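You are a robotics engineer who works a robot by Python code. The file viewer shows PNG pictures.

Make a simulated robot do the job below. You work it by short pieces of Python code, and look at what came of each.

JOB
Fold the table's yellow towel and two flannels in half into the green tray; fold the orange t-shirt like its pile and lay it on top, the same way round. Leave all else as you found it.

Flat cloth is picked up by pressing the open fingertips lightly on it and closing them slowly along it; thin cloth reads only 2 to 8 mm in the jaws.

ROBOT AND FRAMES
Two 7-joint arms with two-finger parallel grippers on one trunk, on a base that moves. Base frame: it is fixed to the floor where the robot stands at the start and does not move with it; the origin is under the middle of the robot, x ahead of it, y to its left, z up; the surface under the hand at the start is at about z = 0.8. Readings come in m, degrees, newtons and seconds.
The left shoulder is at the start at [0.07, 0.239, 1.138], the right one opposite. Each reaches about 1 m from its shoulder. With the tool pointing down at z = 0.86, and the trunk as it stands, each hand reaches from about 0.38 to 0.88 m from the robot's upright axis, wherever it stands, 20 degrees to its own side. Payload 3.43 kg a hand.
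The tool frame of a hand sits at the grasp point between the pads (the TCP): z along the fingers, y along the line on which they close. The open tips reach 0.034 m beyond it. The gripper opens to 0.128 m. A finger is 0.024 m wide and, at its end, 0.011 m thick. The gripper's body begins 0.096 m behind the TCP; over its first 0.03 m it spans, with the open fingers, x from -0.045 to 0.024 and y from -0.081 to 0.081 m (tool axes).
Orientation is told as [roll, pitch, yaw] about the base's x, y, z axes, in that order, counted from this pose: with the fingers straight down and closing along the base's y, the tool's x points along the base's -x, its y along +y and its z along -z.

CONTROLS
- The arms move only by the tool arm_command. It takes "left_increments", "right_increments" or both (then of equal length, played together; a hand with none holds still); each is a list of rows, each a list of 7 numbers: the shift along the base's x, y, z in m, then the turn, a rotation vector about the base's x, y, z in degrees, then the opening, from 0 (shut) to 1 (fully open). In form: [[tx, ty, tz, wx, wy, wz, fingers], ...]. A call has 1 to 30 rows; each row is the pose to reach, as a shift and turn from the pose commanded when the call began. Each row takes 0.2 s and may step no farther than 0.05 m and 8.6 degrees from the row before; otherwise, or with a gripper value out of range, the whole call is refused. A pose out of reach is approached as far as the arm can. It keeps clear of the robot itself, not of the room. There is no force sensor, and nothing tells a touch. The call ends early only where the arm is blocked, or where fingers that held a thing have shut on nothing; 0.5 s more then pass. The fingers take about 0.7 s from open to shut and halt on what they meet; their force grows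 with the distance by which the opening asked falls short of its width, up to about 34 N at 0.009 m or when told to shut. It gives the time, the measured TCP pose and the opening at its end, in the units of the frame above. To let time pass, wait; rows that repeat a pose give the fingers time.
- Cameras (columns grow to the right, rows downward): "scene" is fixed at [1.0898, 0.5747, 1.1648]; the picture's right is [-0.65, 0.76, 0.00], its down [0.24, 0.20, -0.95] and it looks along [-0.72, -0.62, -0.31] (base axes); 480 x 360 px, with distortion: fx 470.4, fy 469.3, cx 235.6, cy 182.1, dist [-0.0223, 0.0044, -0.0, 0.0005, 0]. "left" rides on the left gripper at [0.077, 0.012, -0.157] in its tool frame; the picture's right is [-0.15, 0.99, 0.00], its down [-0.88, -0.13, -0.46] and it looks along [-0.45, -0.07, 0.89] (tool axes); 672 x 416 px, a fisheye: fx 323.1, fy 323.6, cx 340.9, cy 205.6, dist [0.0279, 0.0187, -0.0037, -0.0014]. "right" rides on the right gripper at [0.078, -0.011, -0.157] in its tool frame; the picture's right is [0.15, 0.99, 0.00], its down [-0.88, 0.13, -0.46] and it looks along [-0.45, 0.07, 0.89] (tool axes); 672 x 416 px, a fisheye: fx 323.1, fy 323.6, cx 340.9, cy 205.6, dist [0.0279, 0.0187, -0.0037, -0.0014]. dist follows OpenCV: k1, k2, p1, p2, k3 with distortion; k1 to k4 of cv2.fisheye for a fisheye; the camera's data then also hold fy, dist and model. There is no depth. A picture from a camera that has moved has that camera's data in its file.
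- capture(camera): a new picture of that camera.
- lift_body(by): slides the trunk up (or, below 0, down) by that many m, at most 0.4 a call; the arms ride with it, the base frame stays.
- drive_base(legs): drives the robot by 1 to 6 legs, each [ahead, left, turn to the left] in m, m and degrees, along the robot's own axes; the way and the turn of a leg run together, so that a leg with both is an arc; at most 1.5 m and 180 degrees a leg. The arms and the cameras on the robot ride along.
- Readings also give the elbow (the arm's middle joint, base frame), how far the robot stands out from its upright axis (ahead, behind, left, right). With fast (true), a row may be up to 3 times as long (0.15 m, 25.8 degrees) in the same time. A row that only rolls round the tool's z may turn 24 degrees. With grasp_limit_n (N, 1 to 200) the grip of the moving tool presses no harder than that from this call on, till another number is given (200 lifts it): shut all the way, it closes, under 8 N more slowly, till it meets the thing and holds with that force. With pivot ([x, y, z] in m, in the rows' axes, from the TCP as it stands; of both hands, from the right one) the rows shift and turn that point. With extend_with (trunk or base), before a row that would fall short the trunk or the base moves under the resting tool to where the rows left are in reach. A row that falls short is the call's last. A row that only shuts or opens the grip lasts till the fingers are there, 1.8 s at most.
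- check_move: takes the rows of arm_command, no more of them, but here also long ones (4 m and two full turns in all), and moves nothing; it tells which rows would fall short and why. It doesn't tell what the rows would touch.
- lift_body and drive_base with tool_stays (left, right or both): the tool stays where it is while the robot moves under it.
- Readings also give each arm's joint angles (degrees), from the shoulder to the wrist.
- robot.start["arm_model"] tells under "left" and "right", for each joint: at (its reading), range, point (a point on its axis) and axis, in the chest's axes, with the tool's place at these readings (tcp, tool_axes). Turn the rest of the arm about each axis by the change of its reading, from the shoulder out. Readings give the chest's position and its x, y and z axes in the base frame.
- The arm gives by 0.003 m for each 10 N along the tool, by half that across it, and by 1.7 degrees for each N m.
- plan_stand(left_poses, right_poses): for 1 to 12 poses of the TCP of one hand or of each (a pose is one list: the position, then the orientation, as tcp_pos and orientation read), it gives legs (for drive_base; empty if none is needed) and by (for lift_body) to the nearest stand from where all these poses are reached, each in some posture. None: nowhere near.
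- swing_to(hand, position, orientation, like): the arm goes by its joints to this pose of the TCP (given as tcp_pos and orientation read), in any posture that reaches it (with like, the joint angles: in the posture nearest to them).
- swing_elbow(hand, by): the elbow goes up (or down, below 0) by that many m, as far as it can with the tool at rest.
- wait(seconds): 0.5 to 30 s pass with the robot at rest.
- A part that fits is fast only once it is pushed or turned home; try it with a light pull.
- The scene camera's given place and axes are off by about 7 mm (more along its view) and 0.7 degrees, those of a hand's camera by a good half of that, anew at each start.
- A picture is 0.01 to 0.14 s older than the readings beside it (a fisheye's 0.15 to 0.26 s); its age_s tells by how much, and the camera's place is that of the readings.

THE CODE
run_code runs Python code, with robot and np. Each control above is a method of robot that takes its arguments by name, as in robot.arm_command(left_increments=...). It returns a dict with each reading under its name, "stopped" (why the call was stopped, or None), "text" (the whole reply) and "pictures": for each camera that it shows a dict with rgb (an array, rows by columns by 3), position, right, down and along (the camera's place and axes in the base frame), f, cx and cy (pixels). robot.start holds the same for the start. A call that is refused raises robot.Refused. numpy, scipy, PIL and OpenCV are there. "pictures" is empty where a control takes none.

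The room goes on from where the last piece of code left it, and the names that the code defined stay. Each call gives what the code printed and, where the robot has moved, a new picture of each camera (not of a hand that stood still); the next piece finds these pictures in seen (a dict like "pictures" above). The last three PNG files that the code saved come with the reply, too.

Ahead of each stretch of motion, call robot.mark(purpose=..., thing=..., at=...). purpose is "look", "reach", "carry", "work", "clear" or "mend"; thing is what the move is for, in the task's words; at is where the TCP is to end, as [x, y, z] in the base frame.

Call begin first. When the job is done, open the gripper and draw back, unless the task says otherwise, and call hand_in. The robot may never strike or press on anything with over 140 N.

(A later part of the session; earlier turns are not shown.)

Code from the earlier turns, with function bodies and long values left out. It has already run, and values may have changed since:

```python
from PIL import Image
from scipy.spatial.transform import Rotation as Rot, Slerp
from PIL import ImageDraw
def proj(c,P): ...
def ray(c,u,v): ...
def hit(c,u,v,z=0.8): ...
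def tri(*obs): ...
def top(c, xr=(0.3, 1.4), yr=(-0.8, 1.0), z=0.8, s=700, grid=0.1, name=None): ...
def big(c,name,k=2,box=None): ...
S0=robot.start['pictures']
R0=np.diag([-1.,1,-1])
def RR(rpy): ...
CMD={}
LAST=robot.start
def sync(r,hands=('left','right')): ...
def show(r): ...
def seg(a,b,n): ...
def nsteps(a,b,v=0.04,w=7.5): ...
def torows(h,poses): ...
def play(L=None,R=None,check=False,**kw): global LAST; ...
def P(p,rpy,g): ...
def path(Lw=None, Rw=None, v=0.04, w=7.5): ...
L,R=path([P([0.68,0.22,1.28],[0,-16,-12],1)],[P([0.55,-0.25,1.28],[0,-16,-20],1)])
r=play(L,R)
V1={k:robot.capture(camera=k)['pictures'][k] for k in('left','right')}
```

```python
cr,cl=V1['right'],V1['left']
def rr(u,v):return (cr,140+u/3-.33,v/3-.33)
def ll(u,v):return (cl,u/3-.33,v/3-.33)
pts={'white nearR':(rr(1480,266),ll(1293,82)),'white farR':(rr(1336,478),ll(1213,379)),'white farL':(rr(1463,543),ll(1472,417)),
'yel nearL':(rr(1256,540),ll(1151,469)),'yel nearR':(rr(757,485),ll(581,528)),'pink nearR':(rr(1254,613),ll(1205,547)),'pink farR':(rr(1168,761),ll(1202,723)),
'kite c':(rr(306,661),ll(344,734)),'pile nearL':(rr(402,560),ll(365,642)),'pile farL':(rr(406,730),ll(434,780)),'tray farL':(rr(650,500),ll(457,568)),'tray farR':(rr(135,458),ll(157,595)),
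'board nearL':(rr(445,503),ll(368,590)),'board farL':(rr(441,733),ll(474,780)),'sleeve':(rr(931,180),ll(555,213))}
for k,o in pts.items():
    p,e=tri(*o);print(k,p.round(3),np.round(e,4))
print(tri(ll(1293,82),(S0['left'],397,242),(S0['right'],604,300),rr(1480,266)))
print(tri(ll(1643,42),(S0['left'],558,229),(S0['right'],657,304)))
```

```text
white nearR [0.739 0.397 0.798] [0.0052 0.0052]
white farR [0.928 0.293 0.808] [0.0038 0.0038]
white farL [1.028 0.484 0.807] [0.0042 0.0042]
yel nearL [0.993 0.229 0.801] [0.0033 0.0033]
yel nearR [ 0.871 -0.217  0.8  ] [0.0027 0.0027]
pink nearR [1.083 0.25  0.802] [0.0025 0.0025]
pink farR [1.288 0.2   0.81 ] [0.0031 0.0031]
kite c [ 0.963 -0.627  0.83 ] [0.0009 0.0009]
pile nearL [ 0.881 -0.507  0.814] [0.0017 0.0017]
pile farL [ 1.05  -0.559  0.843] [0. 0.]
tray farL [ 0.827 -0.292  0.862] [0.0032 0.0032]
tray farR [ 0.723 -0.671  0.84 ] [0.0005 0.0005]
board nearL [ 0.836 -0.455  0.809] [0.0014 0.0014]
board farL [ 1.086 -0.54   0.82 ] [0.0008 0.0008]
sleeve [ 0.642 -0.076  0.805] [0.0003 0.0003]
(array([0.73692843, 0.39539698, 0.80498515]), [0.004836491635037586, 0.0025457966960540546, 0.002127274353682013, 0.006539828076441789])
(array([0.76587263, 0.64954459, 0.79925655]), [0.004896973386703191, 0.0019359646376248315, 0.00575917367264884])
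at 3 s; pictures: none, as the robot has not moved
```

```python
TH=np.radians(-17.8); A=np.array([np.cos(TH),np.sin(TH),0]); Lv=np.array([-np.sin(TH),np.cos(TH),0]); YAW=np.degrees(TH)
def T(p): p=np.asarray(p); return np.stack([p@A,p@Lv,p[...,2]],-1)
def B(a,l,z): return a*A+l*Lv+np.array([0,0,z])
sl,sr,ss=S0['left'],S0['right'],S0['scene']
for k,o in {'shelfR':((sl,96,102),(sr,236,56)),'shelfL':((sl,417,140),(sr,522,201)),'footR':((sl,122,88),(sr,251,47)),'footL':((sl,413,124),(sr,508,180)),'base corner':((sl,181,15),(sr,457,26)),'tableNR':((sr,69,15),(sr,69.01,15.01))}.items():
    if k=='tableNR': print(k,T(hit(sr,69,15)));continue
    p,e=tri(*o);print(k,p.round(3),T(p).round(3),np.round(e,4))
for u,v in[(365,3),(375,16),(455,28),(490,0)]: print(hit(sr,u,v,0.03).round(3),hit(sr,u,v,0.1).round(3))
print(tri((ss,285,300),(sr,372,8)))
def topT(c,ar=(0.45,1.3),lr=(-0.55,0.95),z=0.8,s=900,grid=0.1,name=None):
    c2=dict(c)
    for k in('position','right','down','along'): c2[k]=T(c[k])
    return top(c2,ar,lr,z,s,grid,name)
topT(cl,name='a.png');topT(cr,name='b.png')
big(ss,'c.png',4,(240,260,480,360))
```

```text
shelfR [ 0.455 -0.524  0.168] [ 0.594 -0.36   0.168] [0.002 0.002]
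shelfL [0.8   0.558 0.168] [0.591 0.776 0.168] [0.0014 0.0014]
footR [ 0.429 -0.529 -0.016] [ 0.57  -0.372 -0.016] [0.0042 0.0042]
footL [ 0.79   0.585 -0.019] [ 0.573  0.799 -0.019] [0.0047 0.0047]
base corner [0.324 0.033 0.462] [0.298 0.13  0.462] [0.0206 0.0206]
tableNR [ 0.52728929 -0.43839415  0.8       ]
[ 0.228 -0.148  0.03 ] [ 0.239 -0.151  0.1  ]
[ 0.267 -0.108  0.03 ] [ 0.276 -0.114  0.1  ]
[0.248 0.174 0.03 ] [0.258 0.151 0.1  ]
[0.112 0.283 0.03 ] [0.13  0.253 0.1  ]
(array([ 0.25166407, -0.08719358,  0.4762964 ]), [0.08495332670642007, 0.08495332670642003])
at 3 s; pictures: a.png, b.png, c.png
```

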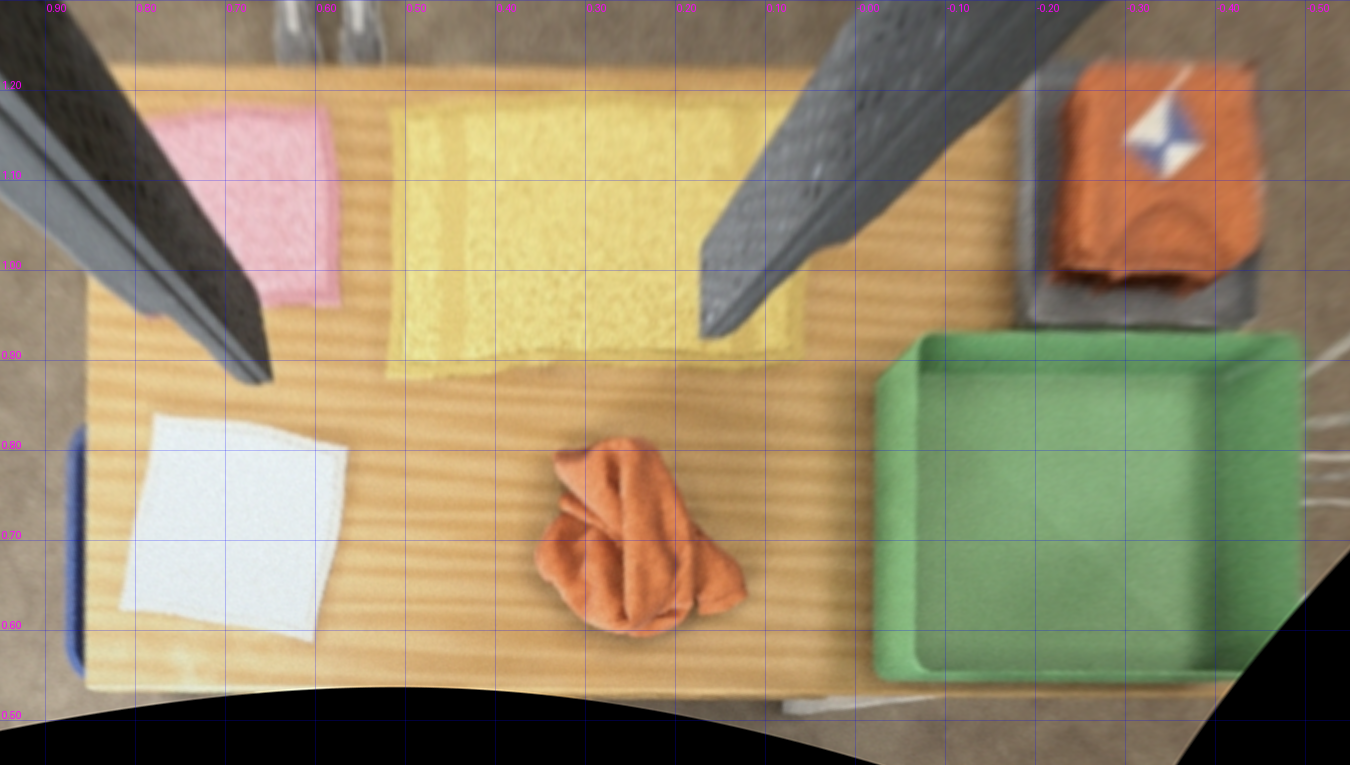

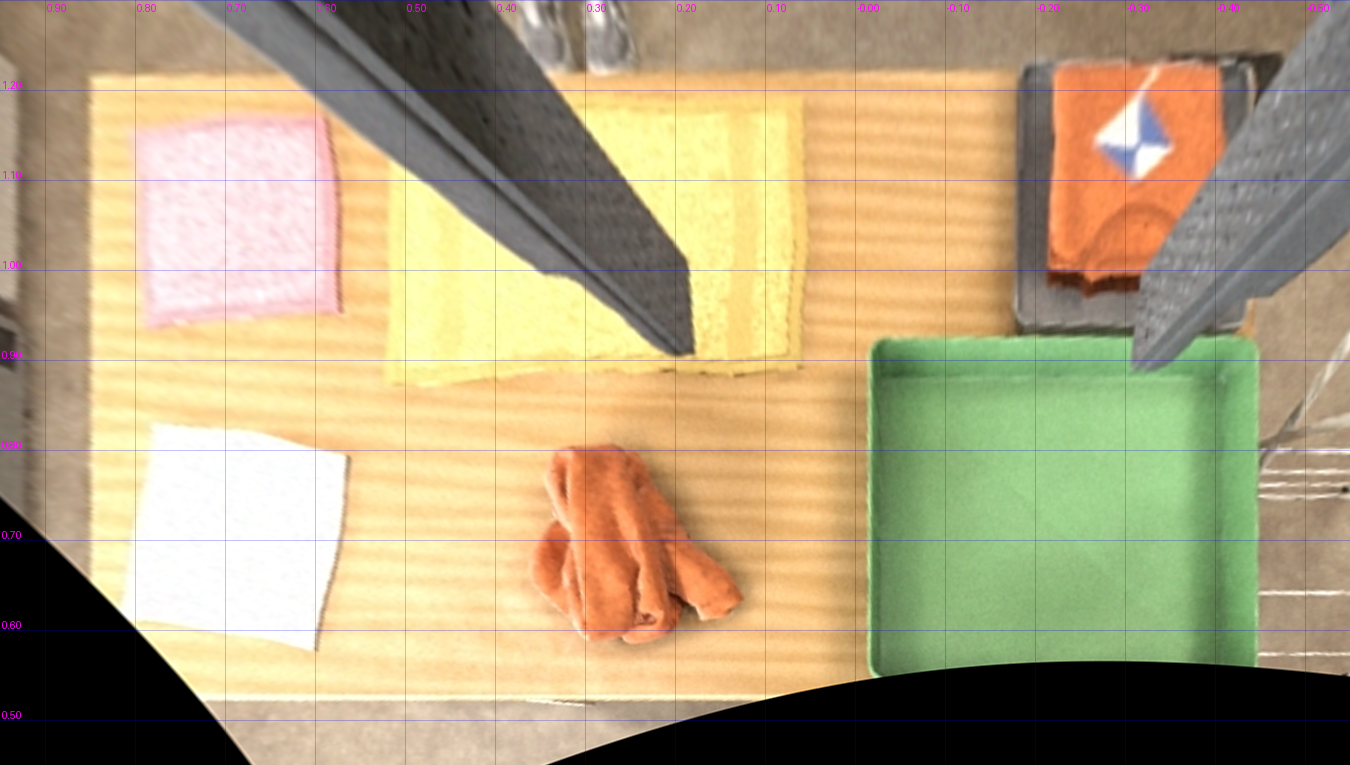

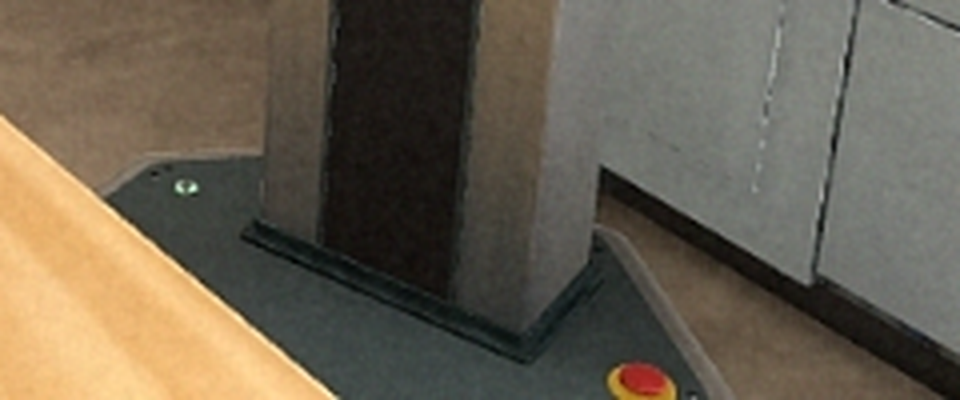

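```python
RT=Rot.from_euler('z',YAW,degrees=True)
def O(yaw,fw=0,lf=0):
    # yaw in table frame, then fingers lean forward (fw, along +a) and to the left (lf, along +l)
    return RT*Rot.from_euler('x',lf,degrees=True)*Rot.from_euler('y',-fw,degrees=True)*Rot.from_euler('z',yaw,degrees=True)
def Q(a,l,z,yaw,g,fw=0,lf=0): return [B(a,l,z),O(yaw,fw,lf),g]
def base_now():
    x,y,h=LAST['robot x, y, heading'];return np.array([x,y,0]),h
def asif(poses,stand):
    p1=B(stand[0],stand[1],0);h1=stand[2]+YAW;p0,h0=base_now();Rz=Rot.from_euler('z',h0-h1,degrees=True)
    return [[Rz.apply(p-p1)+p0,Rz*r,g] for p,r,g in poses]
def chk(Lw,Rw,stand=None):
    if stand is not None:
        Lw=asif(Lw,stand) if Lw else None;Rw=asif(Rw,stand) if Rw else None
    a={}
    if Lw:a['left_increments']=torows('left',Lw)
    if Rw:a['right_increments']=torows('right',Rw)
    try: print(robot.check_move(**a)['text'])
    except robot.Refused as e: print('refused',e)
for st,fw in[((0.24,0.25,-20),15),((0.24,0.25,-20),22)]:
    Lw=[Q(1.0,0.4,1.15,-100,.5,fw),Q(1.165,0.288,0.95,-180,.5,fw),Q(1.165,0.288,0.834,-180,.5,fw),Q(1.14,0.288,1.1,-180,.5,fw),Q(0.86,-0.10,1.1,-90,.5,0),Q(0.64,-0.10,0.85,-90,.5,20)]
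    Rw=[Q(0.8,0.1,1.15,-100,.5,fw),Q(0.918,0.288,0.95,-180,.5,fw),Q(0.918,0.288,0.834,-180,.5,fw),Q(0.893,0.288,1.1,-180,.5,fw),Q(0.86,-0.35,1.1,-90,.5,0),Q(0.64,-0.35,0.85,-90,.5,20)]
    chk(Lw,Rw,st)
```

```text
every row is in reach
every row is in reach
at 3 s; pictures: scene
```

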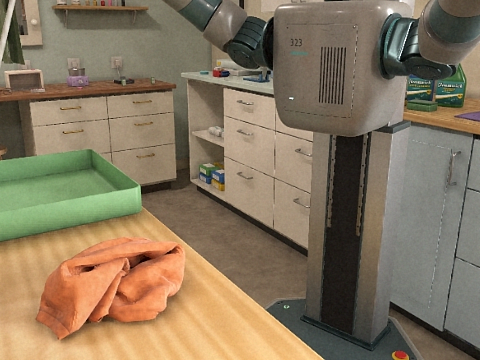

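```python
for st,fw in[((0.24,0.25,-20),10),((0.24,0.25,-20),5),((0.23,0.25,-20),12),((0.23,0.22,-10),15)]:
    Lw=[Q(1.0,0.4,1.15,-100,.5,fw),Q(1.165,0.288,0.95,-180,.5,fw),Q(1.165,0.288,0.834,-180,.5,fw),Q(1.14,0.288,1.1,-180,.5,fw),Q(0.86,-0.10,1.1,-90,.5,0),Q(0.64,-0.10,0.85,-90,.5,20)]
    Rw=[Q(0.8,0.1,1.15,-100,.5,fw),Q(0.918,0.288,0.95,-180,.5,fw),Q(0.918,0.288,0.834,-180,.5,fw),Q(0.893,0.288,1.1,-180,.5,fw),Q(0.86,-0.35,1.1,-90,.5,0),Q(0.64,-0.35,0.85,-90,.5,20)]
    print(st,fw);chk(Lw,Rw,st)
```

```text
(0.24, 0.25, -20) 10
every row is in reach
(0.24, 0.25, -20) 5
left hand would fall short: row 2, 3, 4 (row 2: the arm is stretched; short by 0.011 m and 3.0 degrees; another posture of the arm reaches the last pose; with extend_with the robot looks for a place from which the rows are in reach)
right hand would fall short: row 4 (row 4: the arm would meet the other arm; short by 0.239 m and 0.0 degrees; another posture of the arm reaches the last pose; with extend_with the robot looks for a place from which the rows are in reach)
(0.23, 0.25, -20) 12
every row is in reach
(0.23, 0.22, -10) 15
left hand would fall short: row 2, 3, 4, 5 (row 2: the arm would meet the other arm; short by 0.021 m and 6.0 degrees; another posture of the arm reaches the last pose; with extend_with the robot looks for a place from which the rows are in reach)
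right hand would fall short: row 4 (row 4: the arm would meet the other arm; short by 0.237 m and 0.0 degrees; another posture of the arm reaches the last pose; with extend_with the robot looks for a place from which the rows are in reach)
at 3 s; pictures: scene
```

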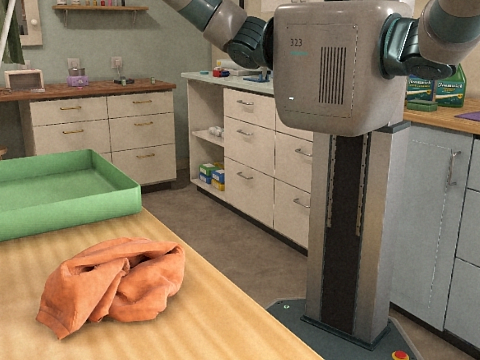

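```python
def drive_to(a,l,h,**kw):
    global LAST
    p0,h0=base_now();p1=B(a,l,0);dh=h+YAW-h0
    d=Rot.from_euler('z',-h0,degrees=True).apply(p1-p0)[:2];t=np.radians(dh)
    V=np.eye(2) if abs(t)<1e-4 else np.array([[np.sin(t),-(1-np.cos(t))],[1-np.cos(t),np.sin(t)]])/t
    q=np.linalg.solve(V,d)
    r=robot.drive_base(legs=[[float(q[0]),float(q[1]),float(dh)]],**kw);LAST=r;sync(r)
    p,hh=base_now();print('base',T(p).round(3),round(hh-YAW,1),'stopped',r['stopped'],r['stands out'])
    return r
def cap(*ks):
    return {k:robot.capture(camera=k)['pictures'][k] for k in (ks or('left','right'))}
def st(r=None):
    r=r or LAST
    for h in('left','right'):
        print(h,'T',T(np.array(r[h+'_tcp_pos'])).round(4),'cmd',T(CMD[h][0]).round(4),(RT.inv()*RR(r[h+'_orientation'])).as_euler('xyz',degrees=True).round(1),'gap',r[h+'_finger_gap'],'j',r[h+'_joint angles'])
    print('t',r['time_s'],r['stopped'])
robot.mark(purpose='reach',thing='yellow towel',at=B(1.165,0.288,0.834).tolist())
r=drive_to(0.235,0.25,-22);st()
V2=cap();topT(V2['left'],name='a.png');topT(V2['right'],name='b.png')
```

```text
base [0.239 0.255 0.   ] -22.2 stopped None [0.71, 0.3, 0.51, 0.57]
left T [0.9474 0.199  1.2811] cmd [0.9474 0.199  1.2811] [  0.1 -15.9 -34.2] gap 0.128 j [122.2, 31.1, -85.3, 73.1, 102.3, -104.2, 33.1]
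right T [ 0.6492 -0.1867  1.2807] cmd [ 0.6492 -0.1867  1.2807] [  0.1 -15.8 -42.1] gap 0.128 j [137.8, 40.4, -98.5, 98.1, -66.6, 103.7, -103.4]
t 6.3 None
at 6 s; pictures: scene, right, left, a.png, b.png
```

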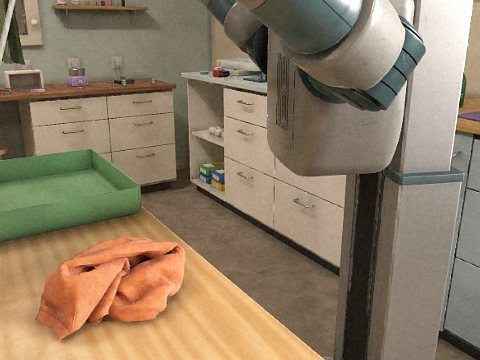

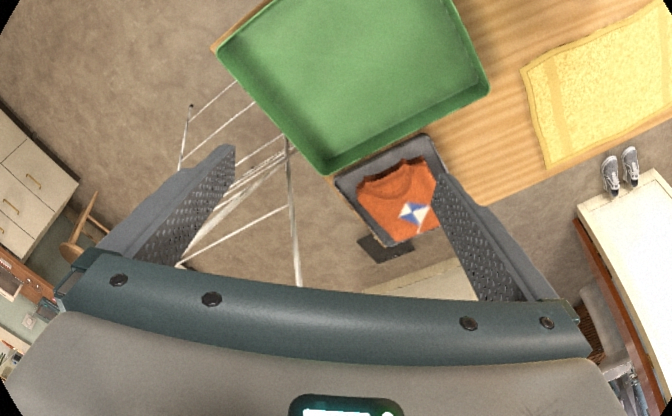

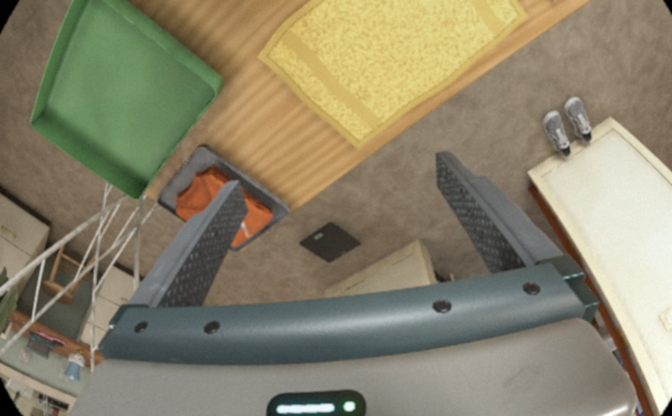

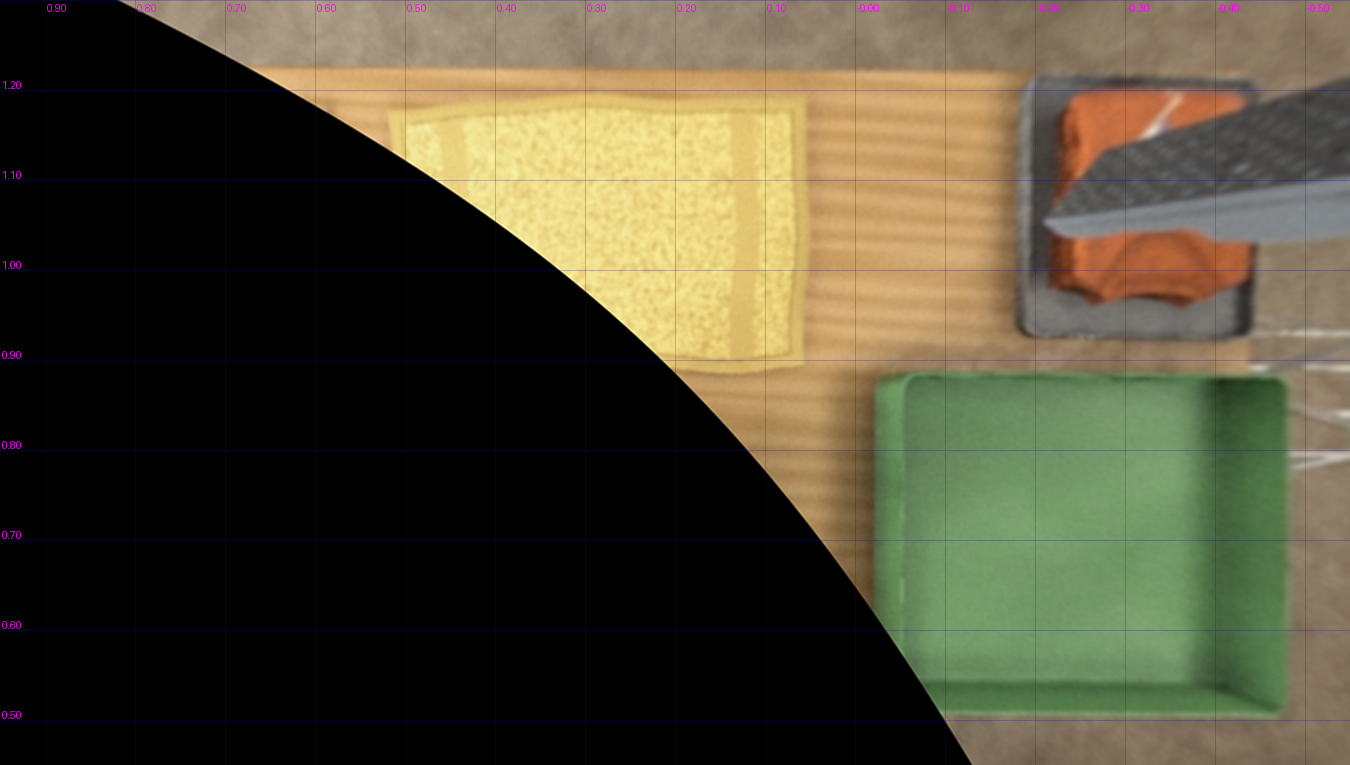

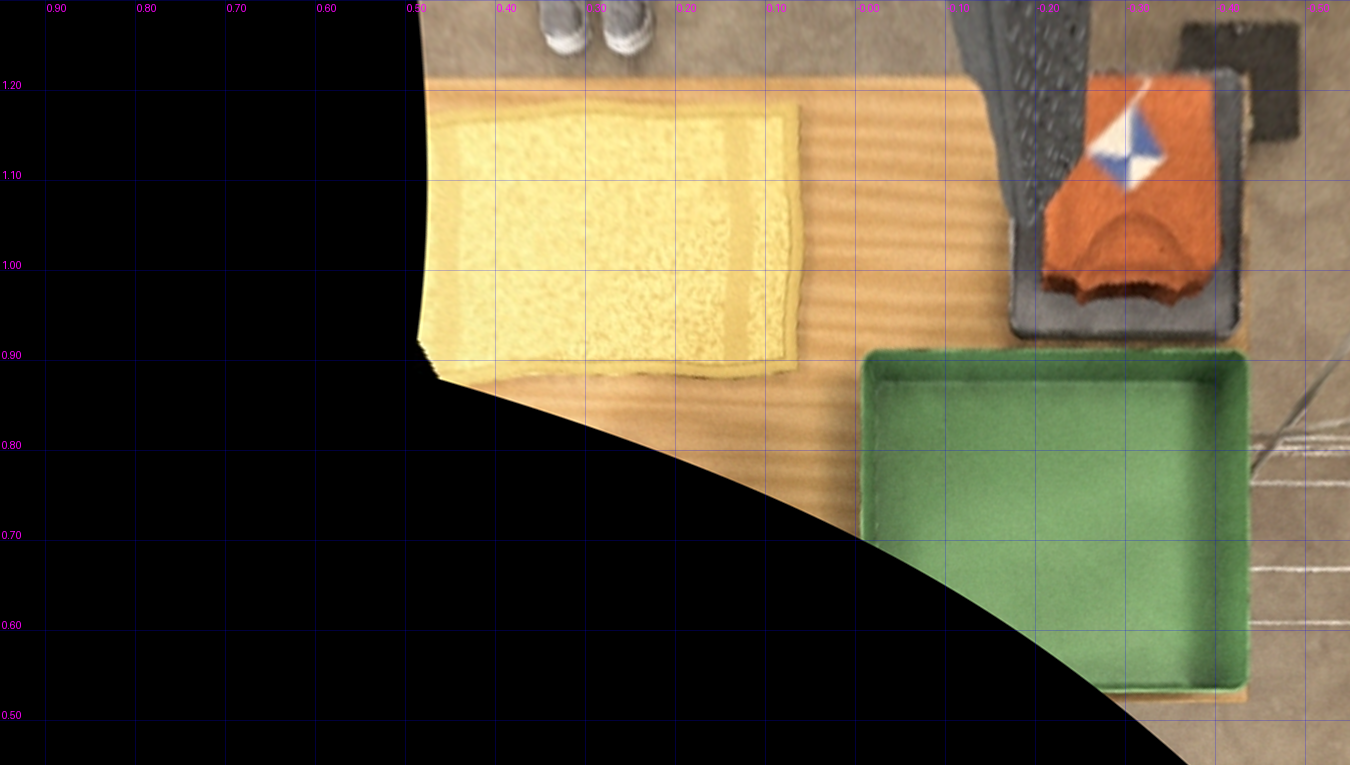

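```python
L,R=path([Q(1.158,0.29,0.99,-180,.42,12)],[Q(0.905,0.285,0.99,-180,.42,12)],w=8)
c=play(L,R,check=True)
if 'every row' in c['text']:
    r=play(L,R);st()
    V3=cap();topT(V3['left'],name='a.png');topT(V3['right'],name='b.png')
```

```text
every row is in reach
left T [1.1587 0.2904 0.9898] cmd [1.158 0.29  0.99 ] [-1.00e-01  1.21e+01  1.80e+02] gap 0.054 j [97.7, 29.1, -92.0, 44.3, 85.9, -86.2, -142.7]
right T [0.9054 0.2856 0.9899] cmd [0.905 0.285 0.99 ] [-1.000e-01  1.200e+01 -1.799e+02] gap 0.054 j [103.0, -20.6, -94.6, 57.2, -84.9, 81.9, 55.7]
t 11.5 None
at 12 s; pictures: scene, right, left, a.png, b.png
```

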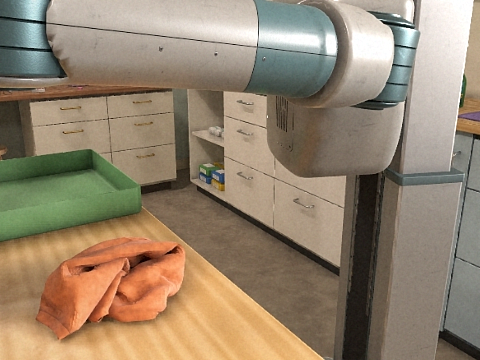

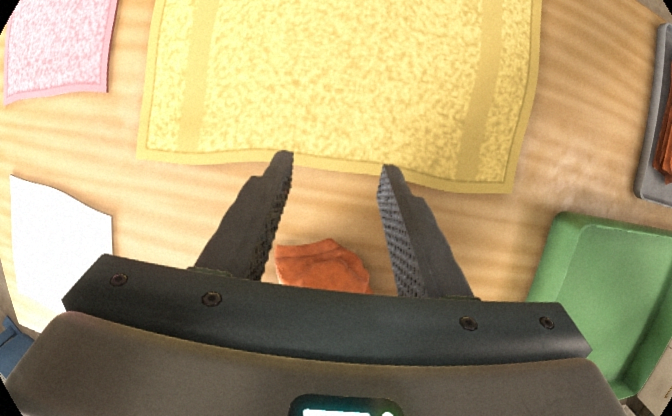

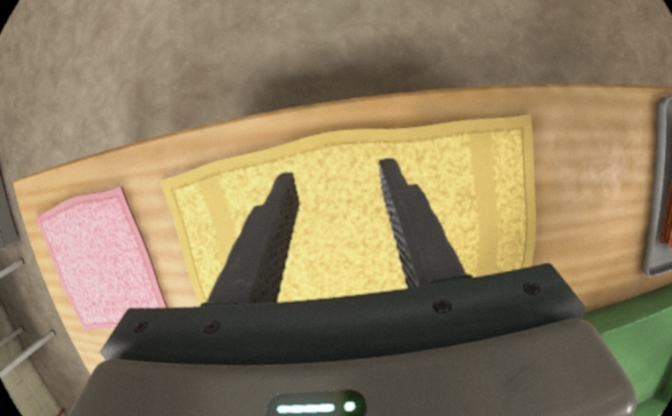

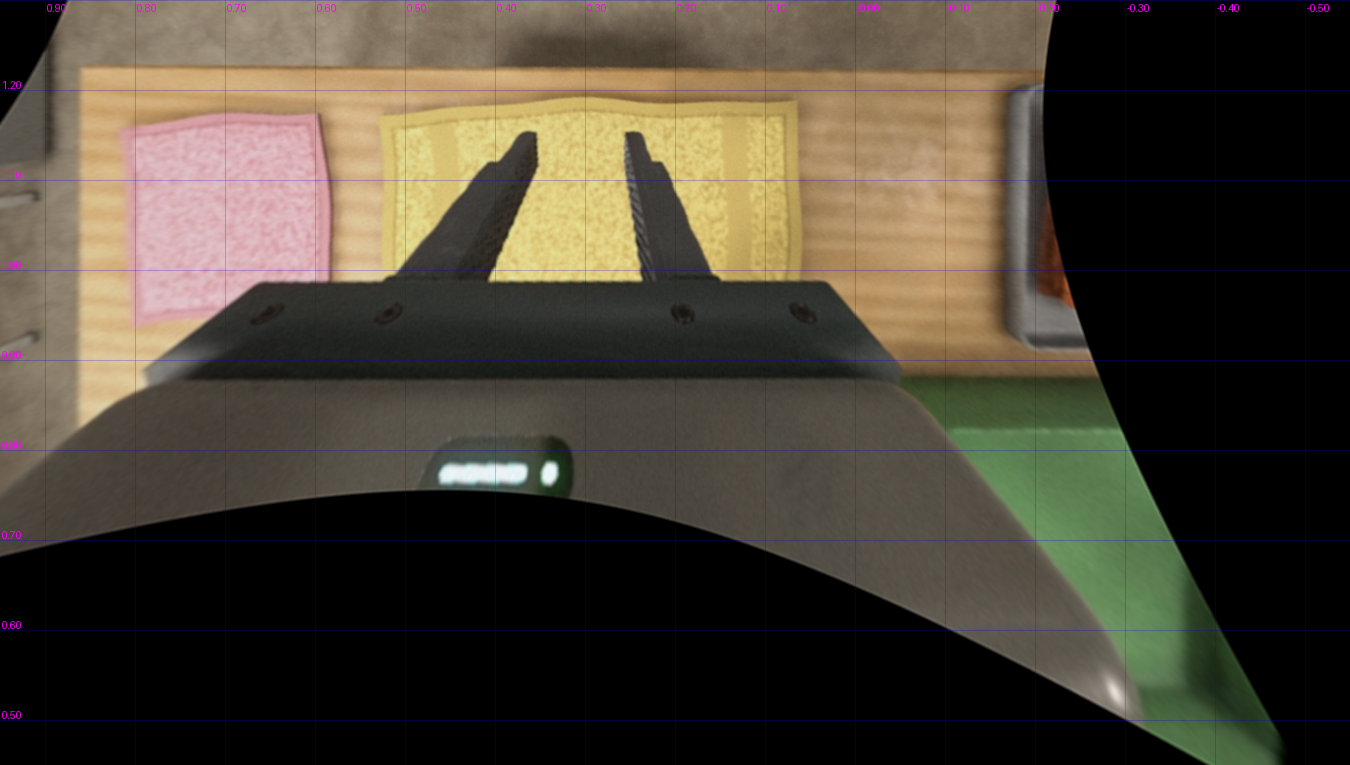

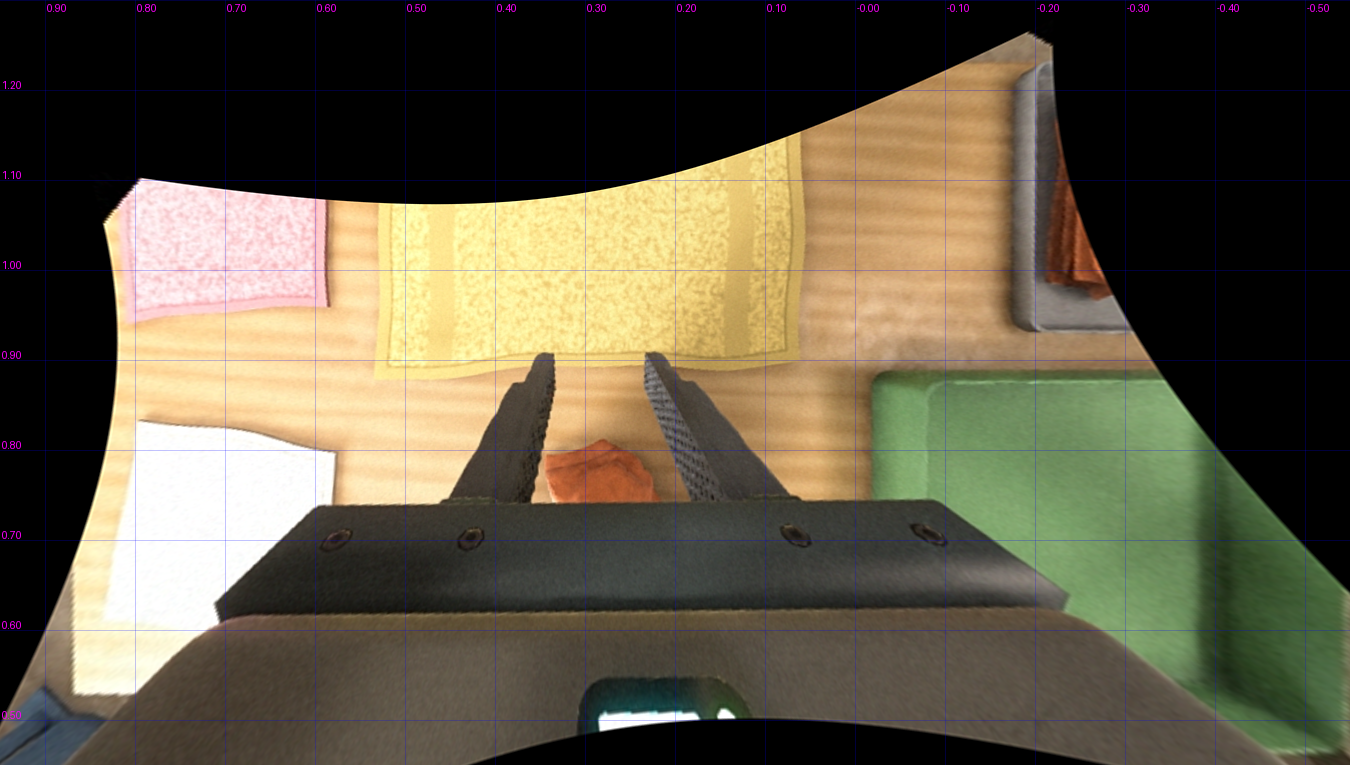

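```python
from scipy.optimize import least_squares
def tp(c,x,y): return proj(c,B(1.3-y/900,0.95-x/900,0.8))
OB=[]
def add(V,h,grp,d):
    for k,(x,y) in d.items(): OB.append((V[h],h,grp,k,tp(V[h],x,y)))
add(V1,'left',0,dict(wNR=(313,641),wNL=(120,608),wFL=(153,413),wFR=(349,447),pNR=(341,307),pFR=(327,107),yNL=(386,377),yFL=(389,107),yNR=(804,363),tNL=(85,688)))
add(V1,'right',0,dict(wNR=(317,651),wFL=(152,423),wFR=(349,456),pNR=(341,314),pNL=(146,328),pFL=(133,127),pFR=(325,112),yNL=(385,383),yNR=(802,368),yFR=(804,98),tFL=(89,75)))
add(V2,'left',1,dict(yFL=(388,111),yFR=(806,96),yNR=(804,365)))
add(V2,'right',1,dict(yFR=(799,103),yNR=(796,371)))
add(V3,'left',1,dict(pFL=(120,128),pFR=(320,113),pNL=(136,326),yFL=(380,116),yFR=(797,100),tFL=(80,67)))
add(V3,'right',1,dict(pNL=(126,322),pNR=(329,306),yNL=(375,377),yNR=(799,361),wFL=(139,420),wFR=(335,452),wNL=(103,617),tNL=(73,693)))
for h,k,uv in[('left','wNR',(397,242)),('right','wNR',(604,300)),('left','tNL',(558,229)),('right','tNL',(657,304))]: OB.append((S0[h],h,0,k,np.array(uv,float)))
def adj(c,x):
    M=np.stack([c['right'],c['down'],c['along']],1); c2=dict(c)
    c2['position']=c['position']+M@x[:3]; M2=M@Rot.from_rotvec(x[3:6]).as_matrix()
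    c2['right'],c2['down'],c2['along']=M2.T; return c2
names=sorted({o[3] for o in OB})
x0=np.concatenate([np.zeros(15),[0.8]]+[hit(*[(o[0],*o[4]) for o in OB if o[3]==n][0])[:2] for n in names])
def res(x):
    out=[]
    for c,h,g,k,uv in OB:
        i=names.index(k);p=np.array([*x[16+2*i:18+2*i],x[15]+(0 if k[0]=='t' else 0.002)])
        if g==0: p=Rot.from_euler('z',x[14]).apply(p)+[x[12],x[13],0]
        out+=list((proj(adj(c,x[:6] if h=='left' else x[6:12]),p)-uv)/0.8)
    return np.concatenate([out,x[:3]/.003,x[3:6]/.005,x[6:9]/.003,x[9:12]/.005,x[12:14]/.001,[x[14]/.001]])
s=least_squares(res,x0,loss='soft_l1');x=s.x
print(np.std(res(x0)),np.std(res(x)));print(x[:6].round(4),x[6:12].round(4),x[12:16].round(4))
print('sd z',np.sqrt(np.linalg.inv(s.jac.T@s.jac)[15,15]))
PT={n:T(np.array([*x[16+2*i:18+2*i],x[15]])) for i,n in enumerate(names)}
for n in names:print(n,PT[n].round(4))
CAL={'left':x[:6].copy(),'right':x[6:12].copy()}
for h in CAL:
    c=adj(V3[h],CAL[h]);p,rq,_=CMD[h];M=rq.as_matrix()@R0;p=np.array(LAST[h+'_tcp_pos'])
    I=Image.fromarray(c['rgb']).resize((672*4,416*4),Image.LANCZOS);d=ImageDraw.Draw(I)
    for sx in(-.012,.012):
        for sy in(-.027,.027):
            for cc,col in((c,'red'),(V3[h],'blue')):
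                u,v=(proj(cc,p+M@[sx,sy,.034])+.5)*4;d.ellipse([u-3,v-3,u+3,v+3],fill=col)
    I.crop((900,500,1800,1000)).save(h+'.png')
```

```text
3.153709956542997 0.6443152222701676
[ 0.0008 -0.0013 -0.005  -0.0001  0.0043 -0.0009] [ 0.0013  0.0045  0.0035 -0.      0.003   0.0026] [-0.000e+00 -4.000e-04 -4.000e-04  8.022e-01]
sd z 0.004053485195619524
pFL [1.1598 0.8098 0.8022]
pFR [1.1761 0.5912 0.8022]
pNL [0.9391 0.7942 0.8022]
pNR [0.9552 0.5754 0.8022]
tFL [1.2262 0.8591 0.8022]
tNL [0.5296 0.8577 0.8022]
wFL [0.8326 0.7826 0.8022]
wFR [0.7972 0.5674 0.8022]
wNL [0.6184 0.8201 0.8022]
wNR [0.5823 0.6067 0.8022]
yFL [1.1733 0.5243 0.8022]
yFR [1.1915 0.0611 0.8022]
yNL [0.8778 0.5255 0.8022]
yNR [0.8938 0.0628 0.8022]
at 12 s; pictures: left.png, right.png
```

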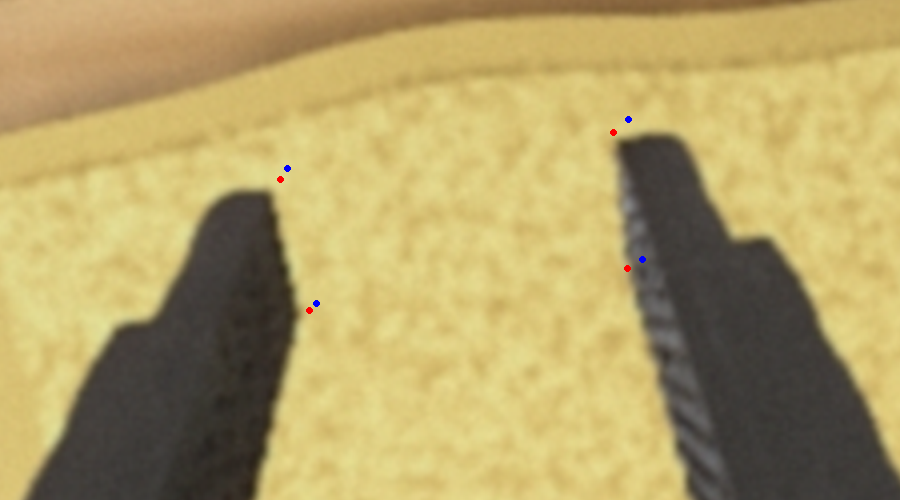

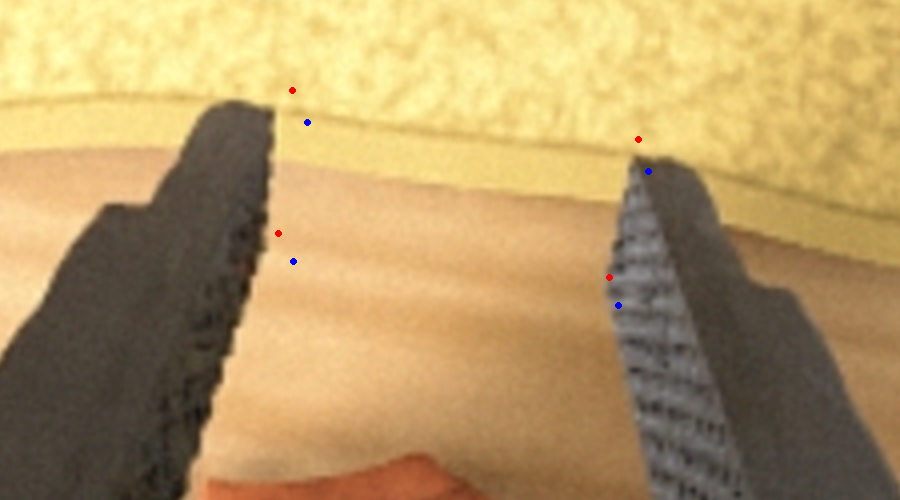

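```python
def cap(*ks):
    out={}
    for k in (ks or('left','right')):
        c=robot.capture(camera=k)['pictures'][k]
        out[k]=adj(c,CAL[k]) if k in CAL else c
    return out
L,R=path([Q(1.159,0.2927,0.855,-180,.42,12),Q(1.159,0.2927,0.837,-180,.42,12)],[Q(0.908,0.294,0.855,-180,.42,12),Q(0.908,0.294,0.837,-180,.42,12)],v=[0.035,0.007])
r=play(L,R);st()
```

```text
left T [1.1592 0.2935 0.8403] cmd [1.159  0.2927 0.837 ] [   0.    12.2 -179.9] gap 0.054 j [85.9, 29.7, -92.6, 45.0, 82.9, -74.4, -140.9]
right T [0.9081 0.295  0.8395] cmd [0.908 0.294 0.837] [   0.    12.1 -179.9] gap 0.054 j [90.4, -22.8, -103.5, 55.4, -92.4, 72.1, 57.8]
t 13.3 None
at 13 s; pictures: scene, right, left
```

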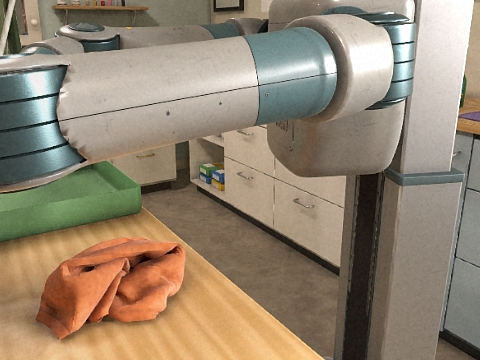

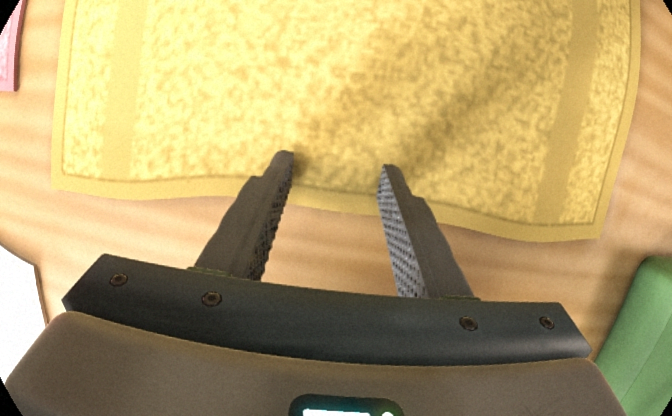

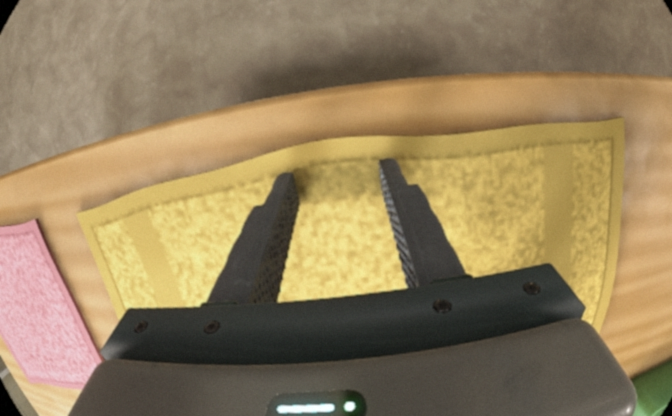

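```python
def gripseq(h,g,n,dz=0):
    p,r,g0=CMD[h];return [[p+np.array([0,0,dz*t]),r,g0+(g-g0)*t] for t in np.arange(1,n+1)/n]
robot.mark(purpose='work',thing='yellow towel',at=B(1.159,0.2927,0.838).tolist())
r=play(gripseq('left',0,7,0.001),gripseq('right',0,7,0.001));st()
```

```text
left T [1.1597 0.2928 0.8421] cmd [1.159  0.2927 0.838 ] [   0.2   11.9 -179.9] gap 0.0085 j [85.9, 29.3, -92.3, 44.0, 83.2, -74.8, -141.6]
right T [0.9086 0.2956 0.8401] cmd [0.908 0.294 0.838] [ -0.   12.2 179.8] gap 0.0037 j [90.5, -23.0, -103.5, 55.1, -92.4, 72.1, 58.0]
t 20.5 None
at 21 s; pictures: scene, right, left
```

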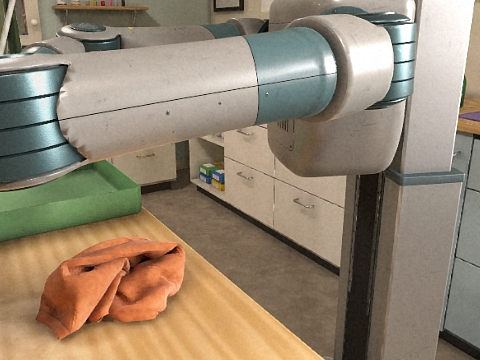

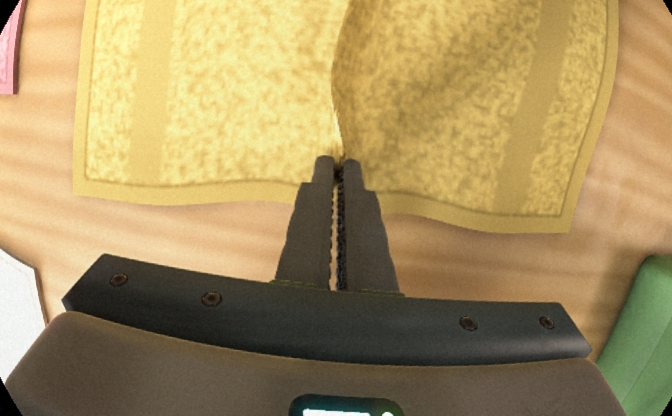

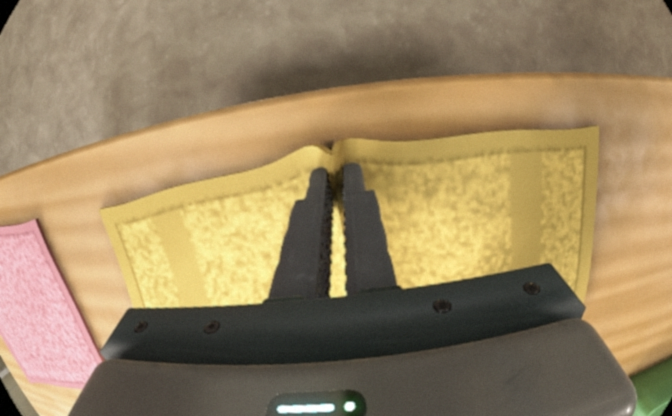

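```python
def pair(a,l,z,ang,half,yawL,yawR,g,fw=0,lf=0):
    # centre a,l ; ang = direction from right hand to left hand, measured from +l toward +a
    d=np.array([np.sin(np.radians(ang)),np.cos(np.radians(ang))])*half
    return Q(a+d[0],l+d[1],z,yawL,g,fw,lf),Q(a-d[0],l-d[1],z,yawR,g,fw,lf)
hf=0.1255
W=[pair(1.030,0.291,0.95,90,hf,-180,-180,0,12),pair(1.01,0.28,1.09,90,hf,-180,-180,0,12),pair(0.97,0.19,1.15,70,hf,-160,-160,0,10),pair(0.92,0.05,1.15,45,hf,-135,-135,0,6),pair(0.87,-0.1,1.15,20,hf,-110,-110,0,3),pair(0.84,-0.215,1.13,0,hf,-90,-90,0,0)]
L,R=path([w[0] for w in W],[w[1] for w in W],v=[0.025,0.03,0.035,0.035,0.035,0.03])
c=play(L,R,check=True);print(len(L))
if 'every row' in c['text']:
    robot.mark(purpose='carry',thing='yellow towel',at=B(0.62,-0.09,0.85).tolist())
    r=play(L,R);st()
```

```text
every row is in reach
32
left T [ 0.84   -0.0906  1.1299] cmd [ 0.84   -0.0895  1.13  ] [ -0.2  -0.2 -90.1] gap 0.0045 j [109.0, -6.6, -85.4, 45.6, 102.2, -104.4, -13.4]
right T [ 0.841  -0.3405  1.1305] cmd [ 0.84   -0.3405  1.13  ] [ -0.1  -0.3 -90. ] gap 0.0037 j [108.5, 21.8, -90.9, 35.9, -85.1, 107.2, -97.5]
t 28.3 None
at 28 s; pictures: scene, right, left
```

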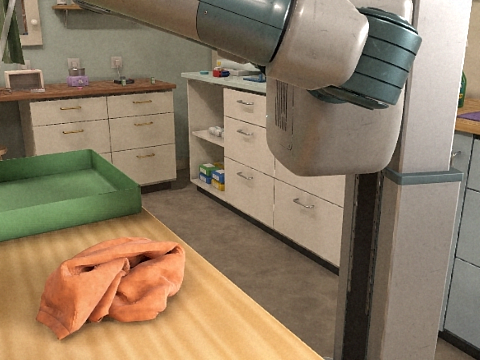

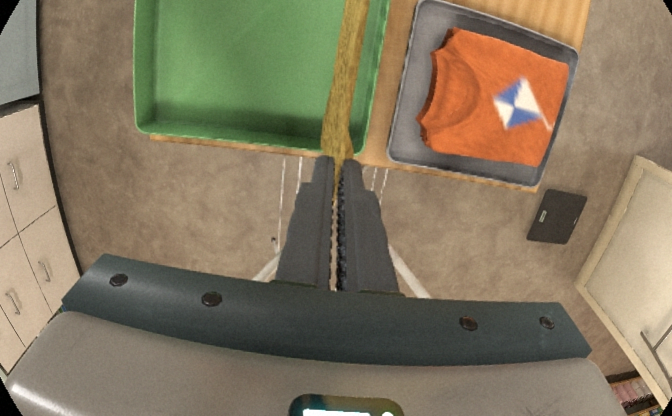

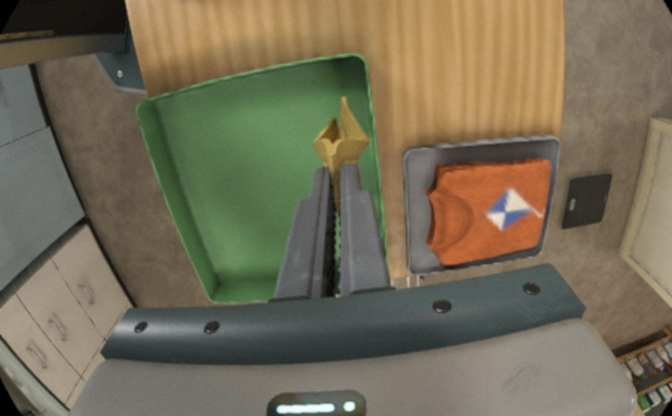

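```python
V4=cap()
topT(V4['right'],(0.5,1.3),(-0.5,0.05),z=0.835,s=1400,grid=0.05,name='a.png')
topT(V4['left'],(0.5,1.3),(-0.5,0.05),z=0.835,s=1400,grid=0.05,name='b.png')
big(V4['right'],'c.png',5,(385,0,595,200))
for k,o in {'kite':((V4['right'],515,104),(V4['left'],508,210)),'trayNR rim':((V4['right'],137,131),(V4['left'],211,302))}.items():
    p,e=tri(*o);print(k,T(p).round(3),np.round(e,4))
```

```text
kite [ 1.101 -0.291  0.837] [0.0017 0.0017]
trayNR rim [ 0.535 -0.407  0.853] [0.001 0.001]
at 31 s; pictures: a.png, b.png, c.png
```

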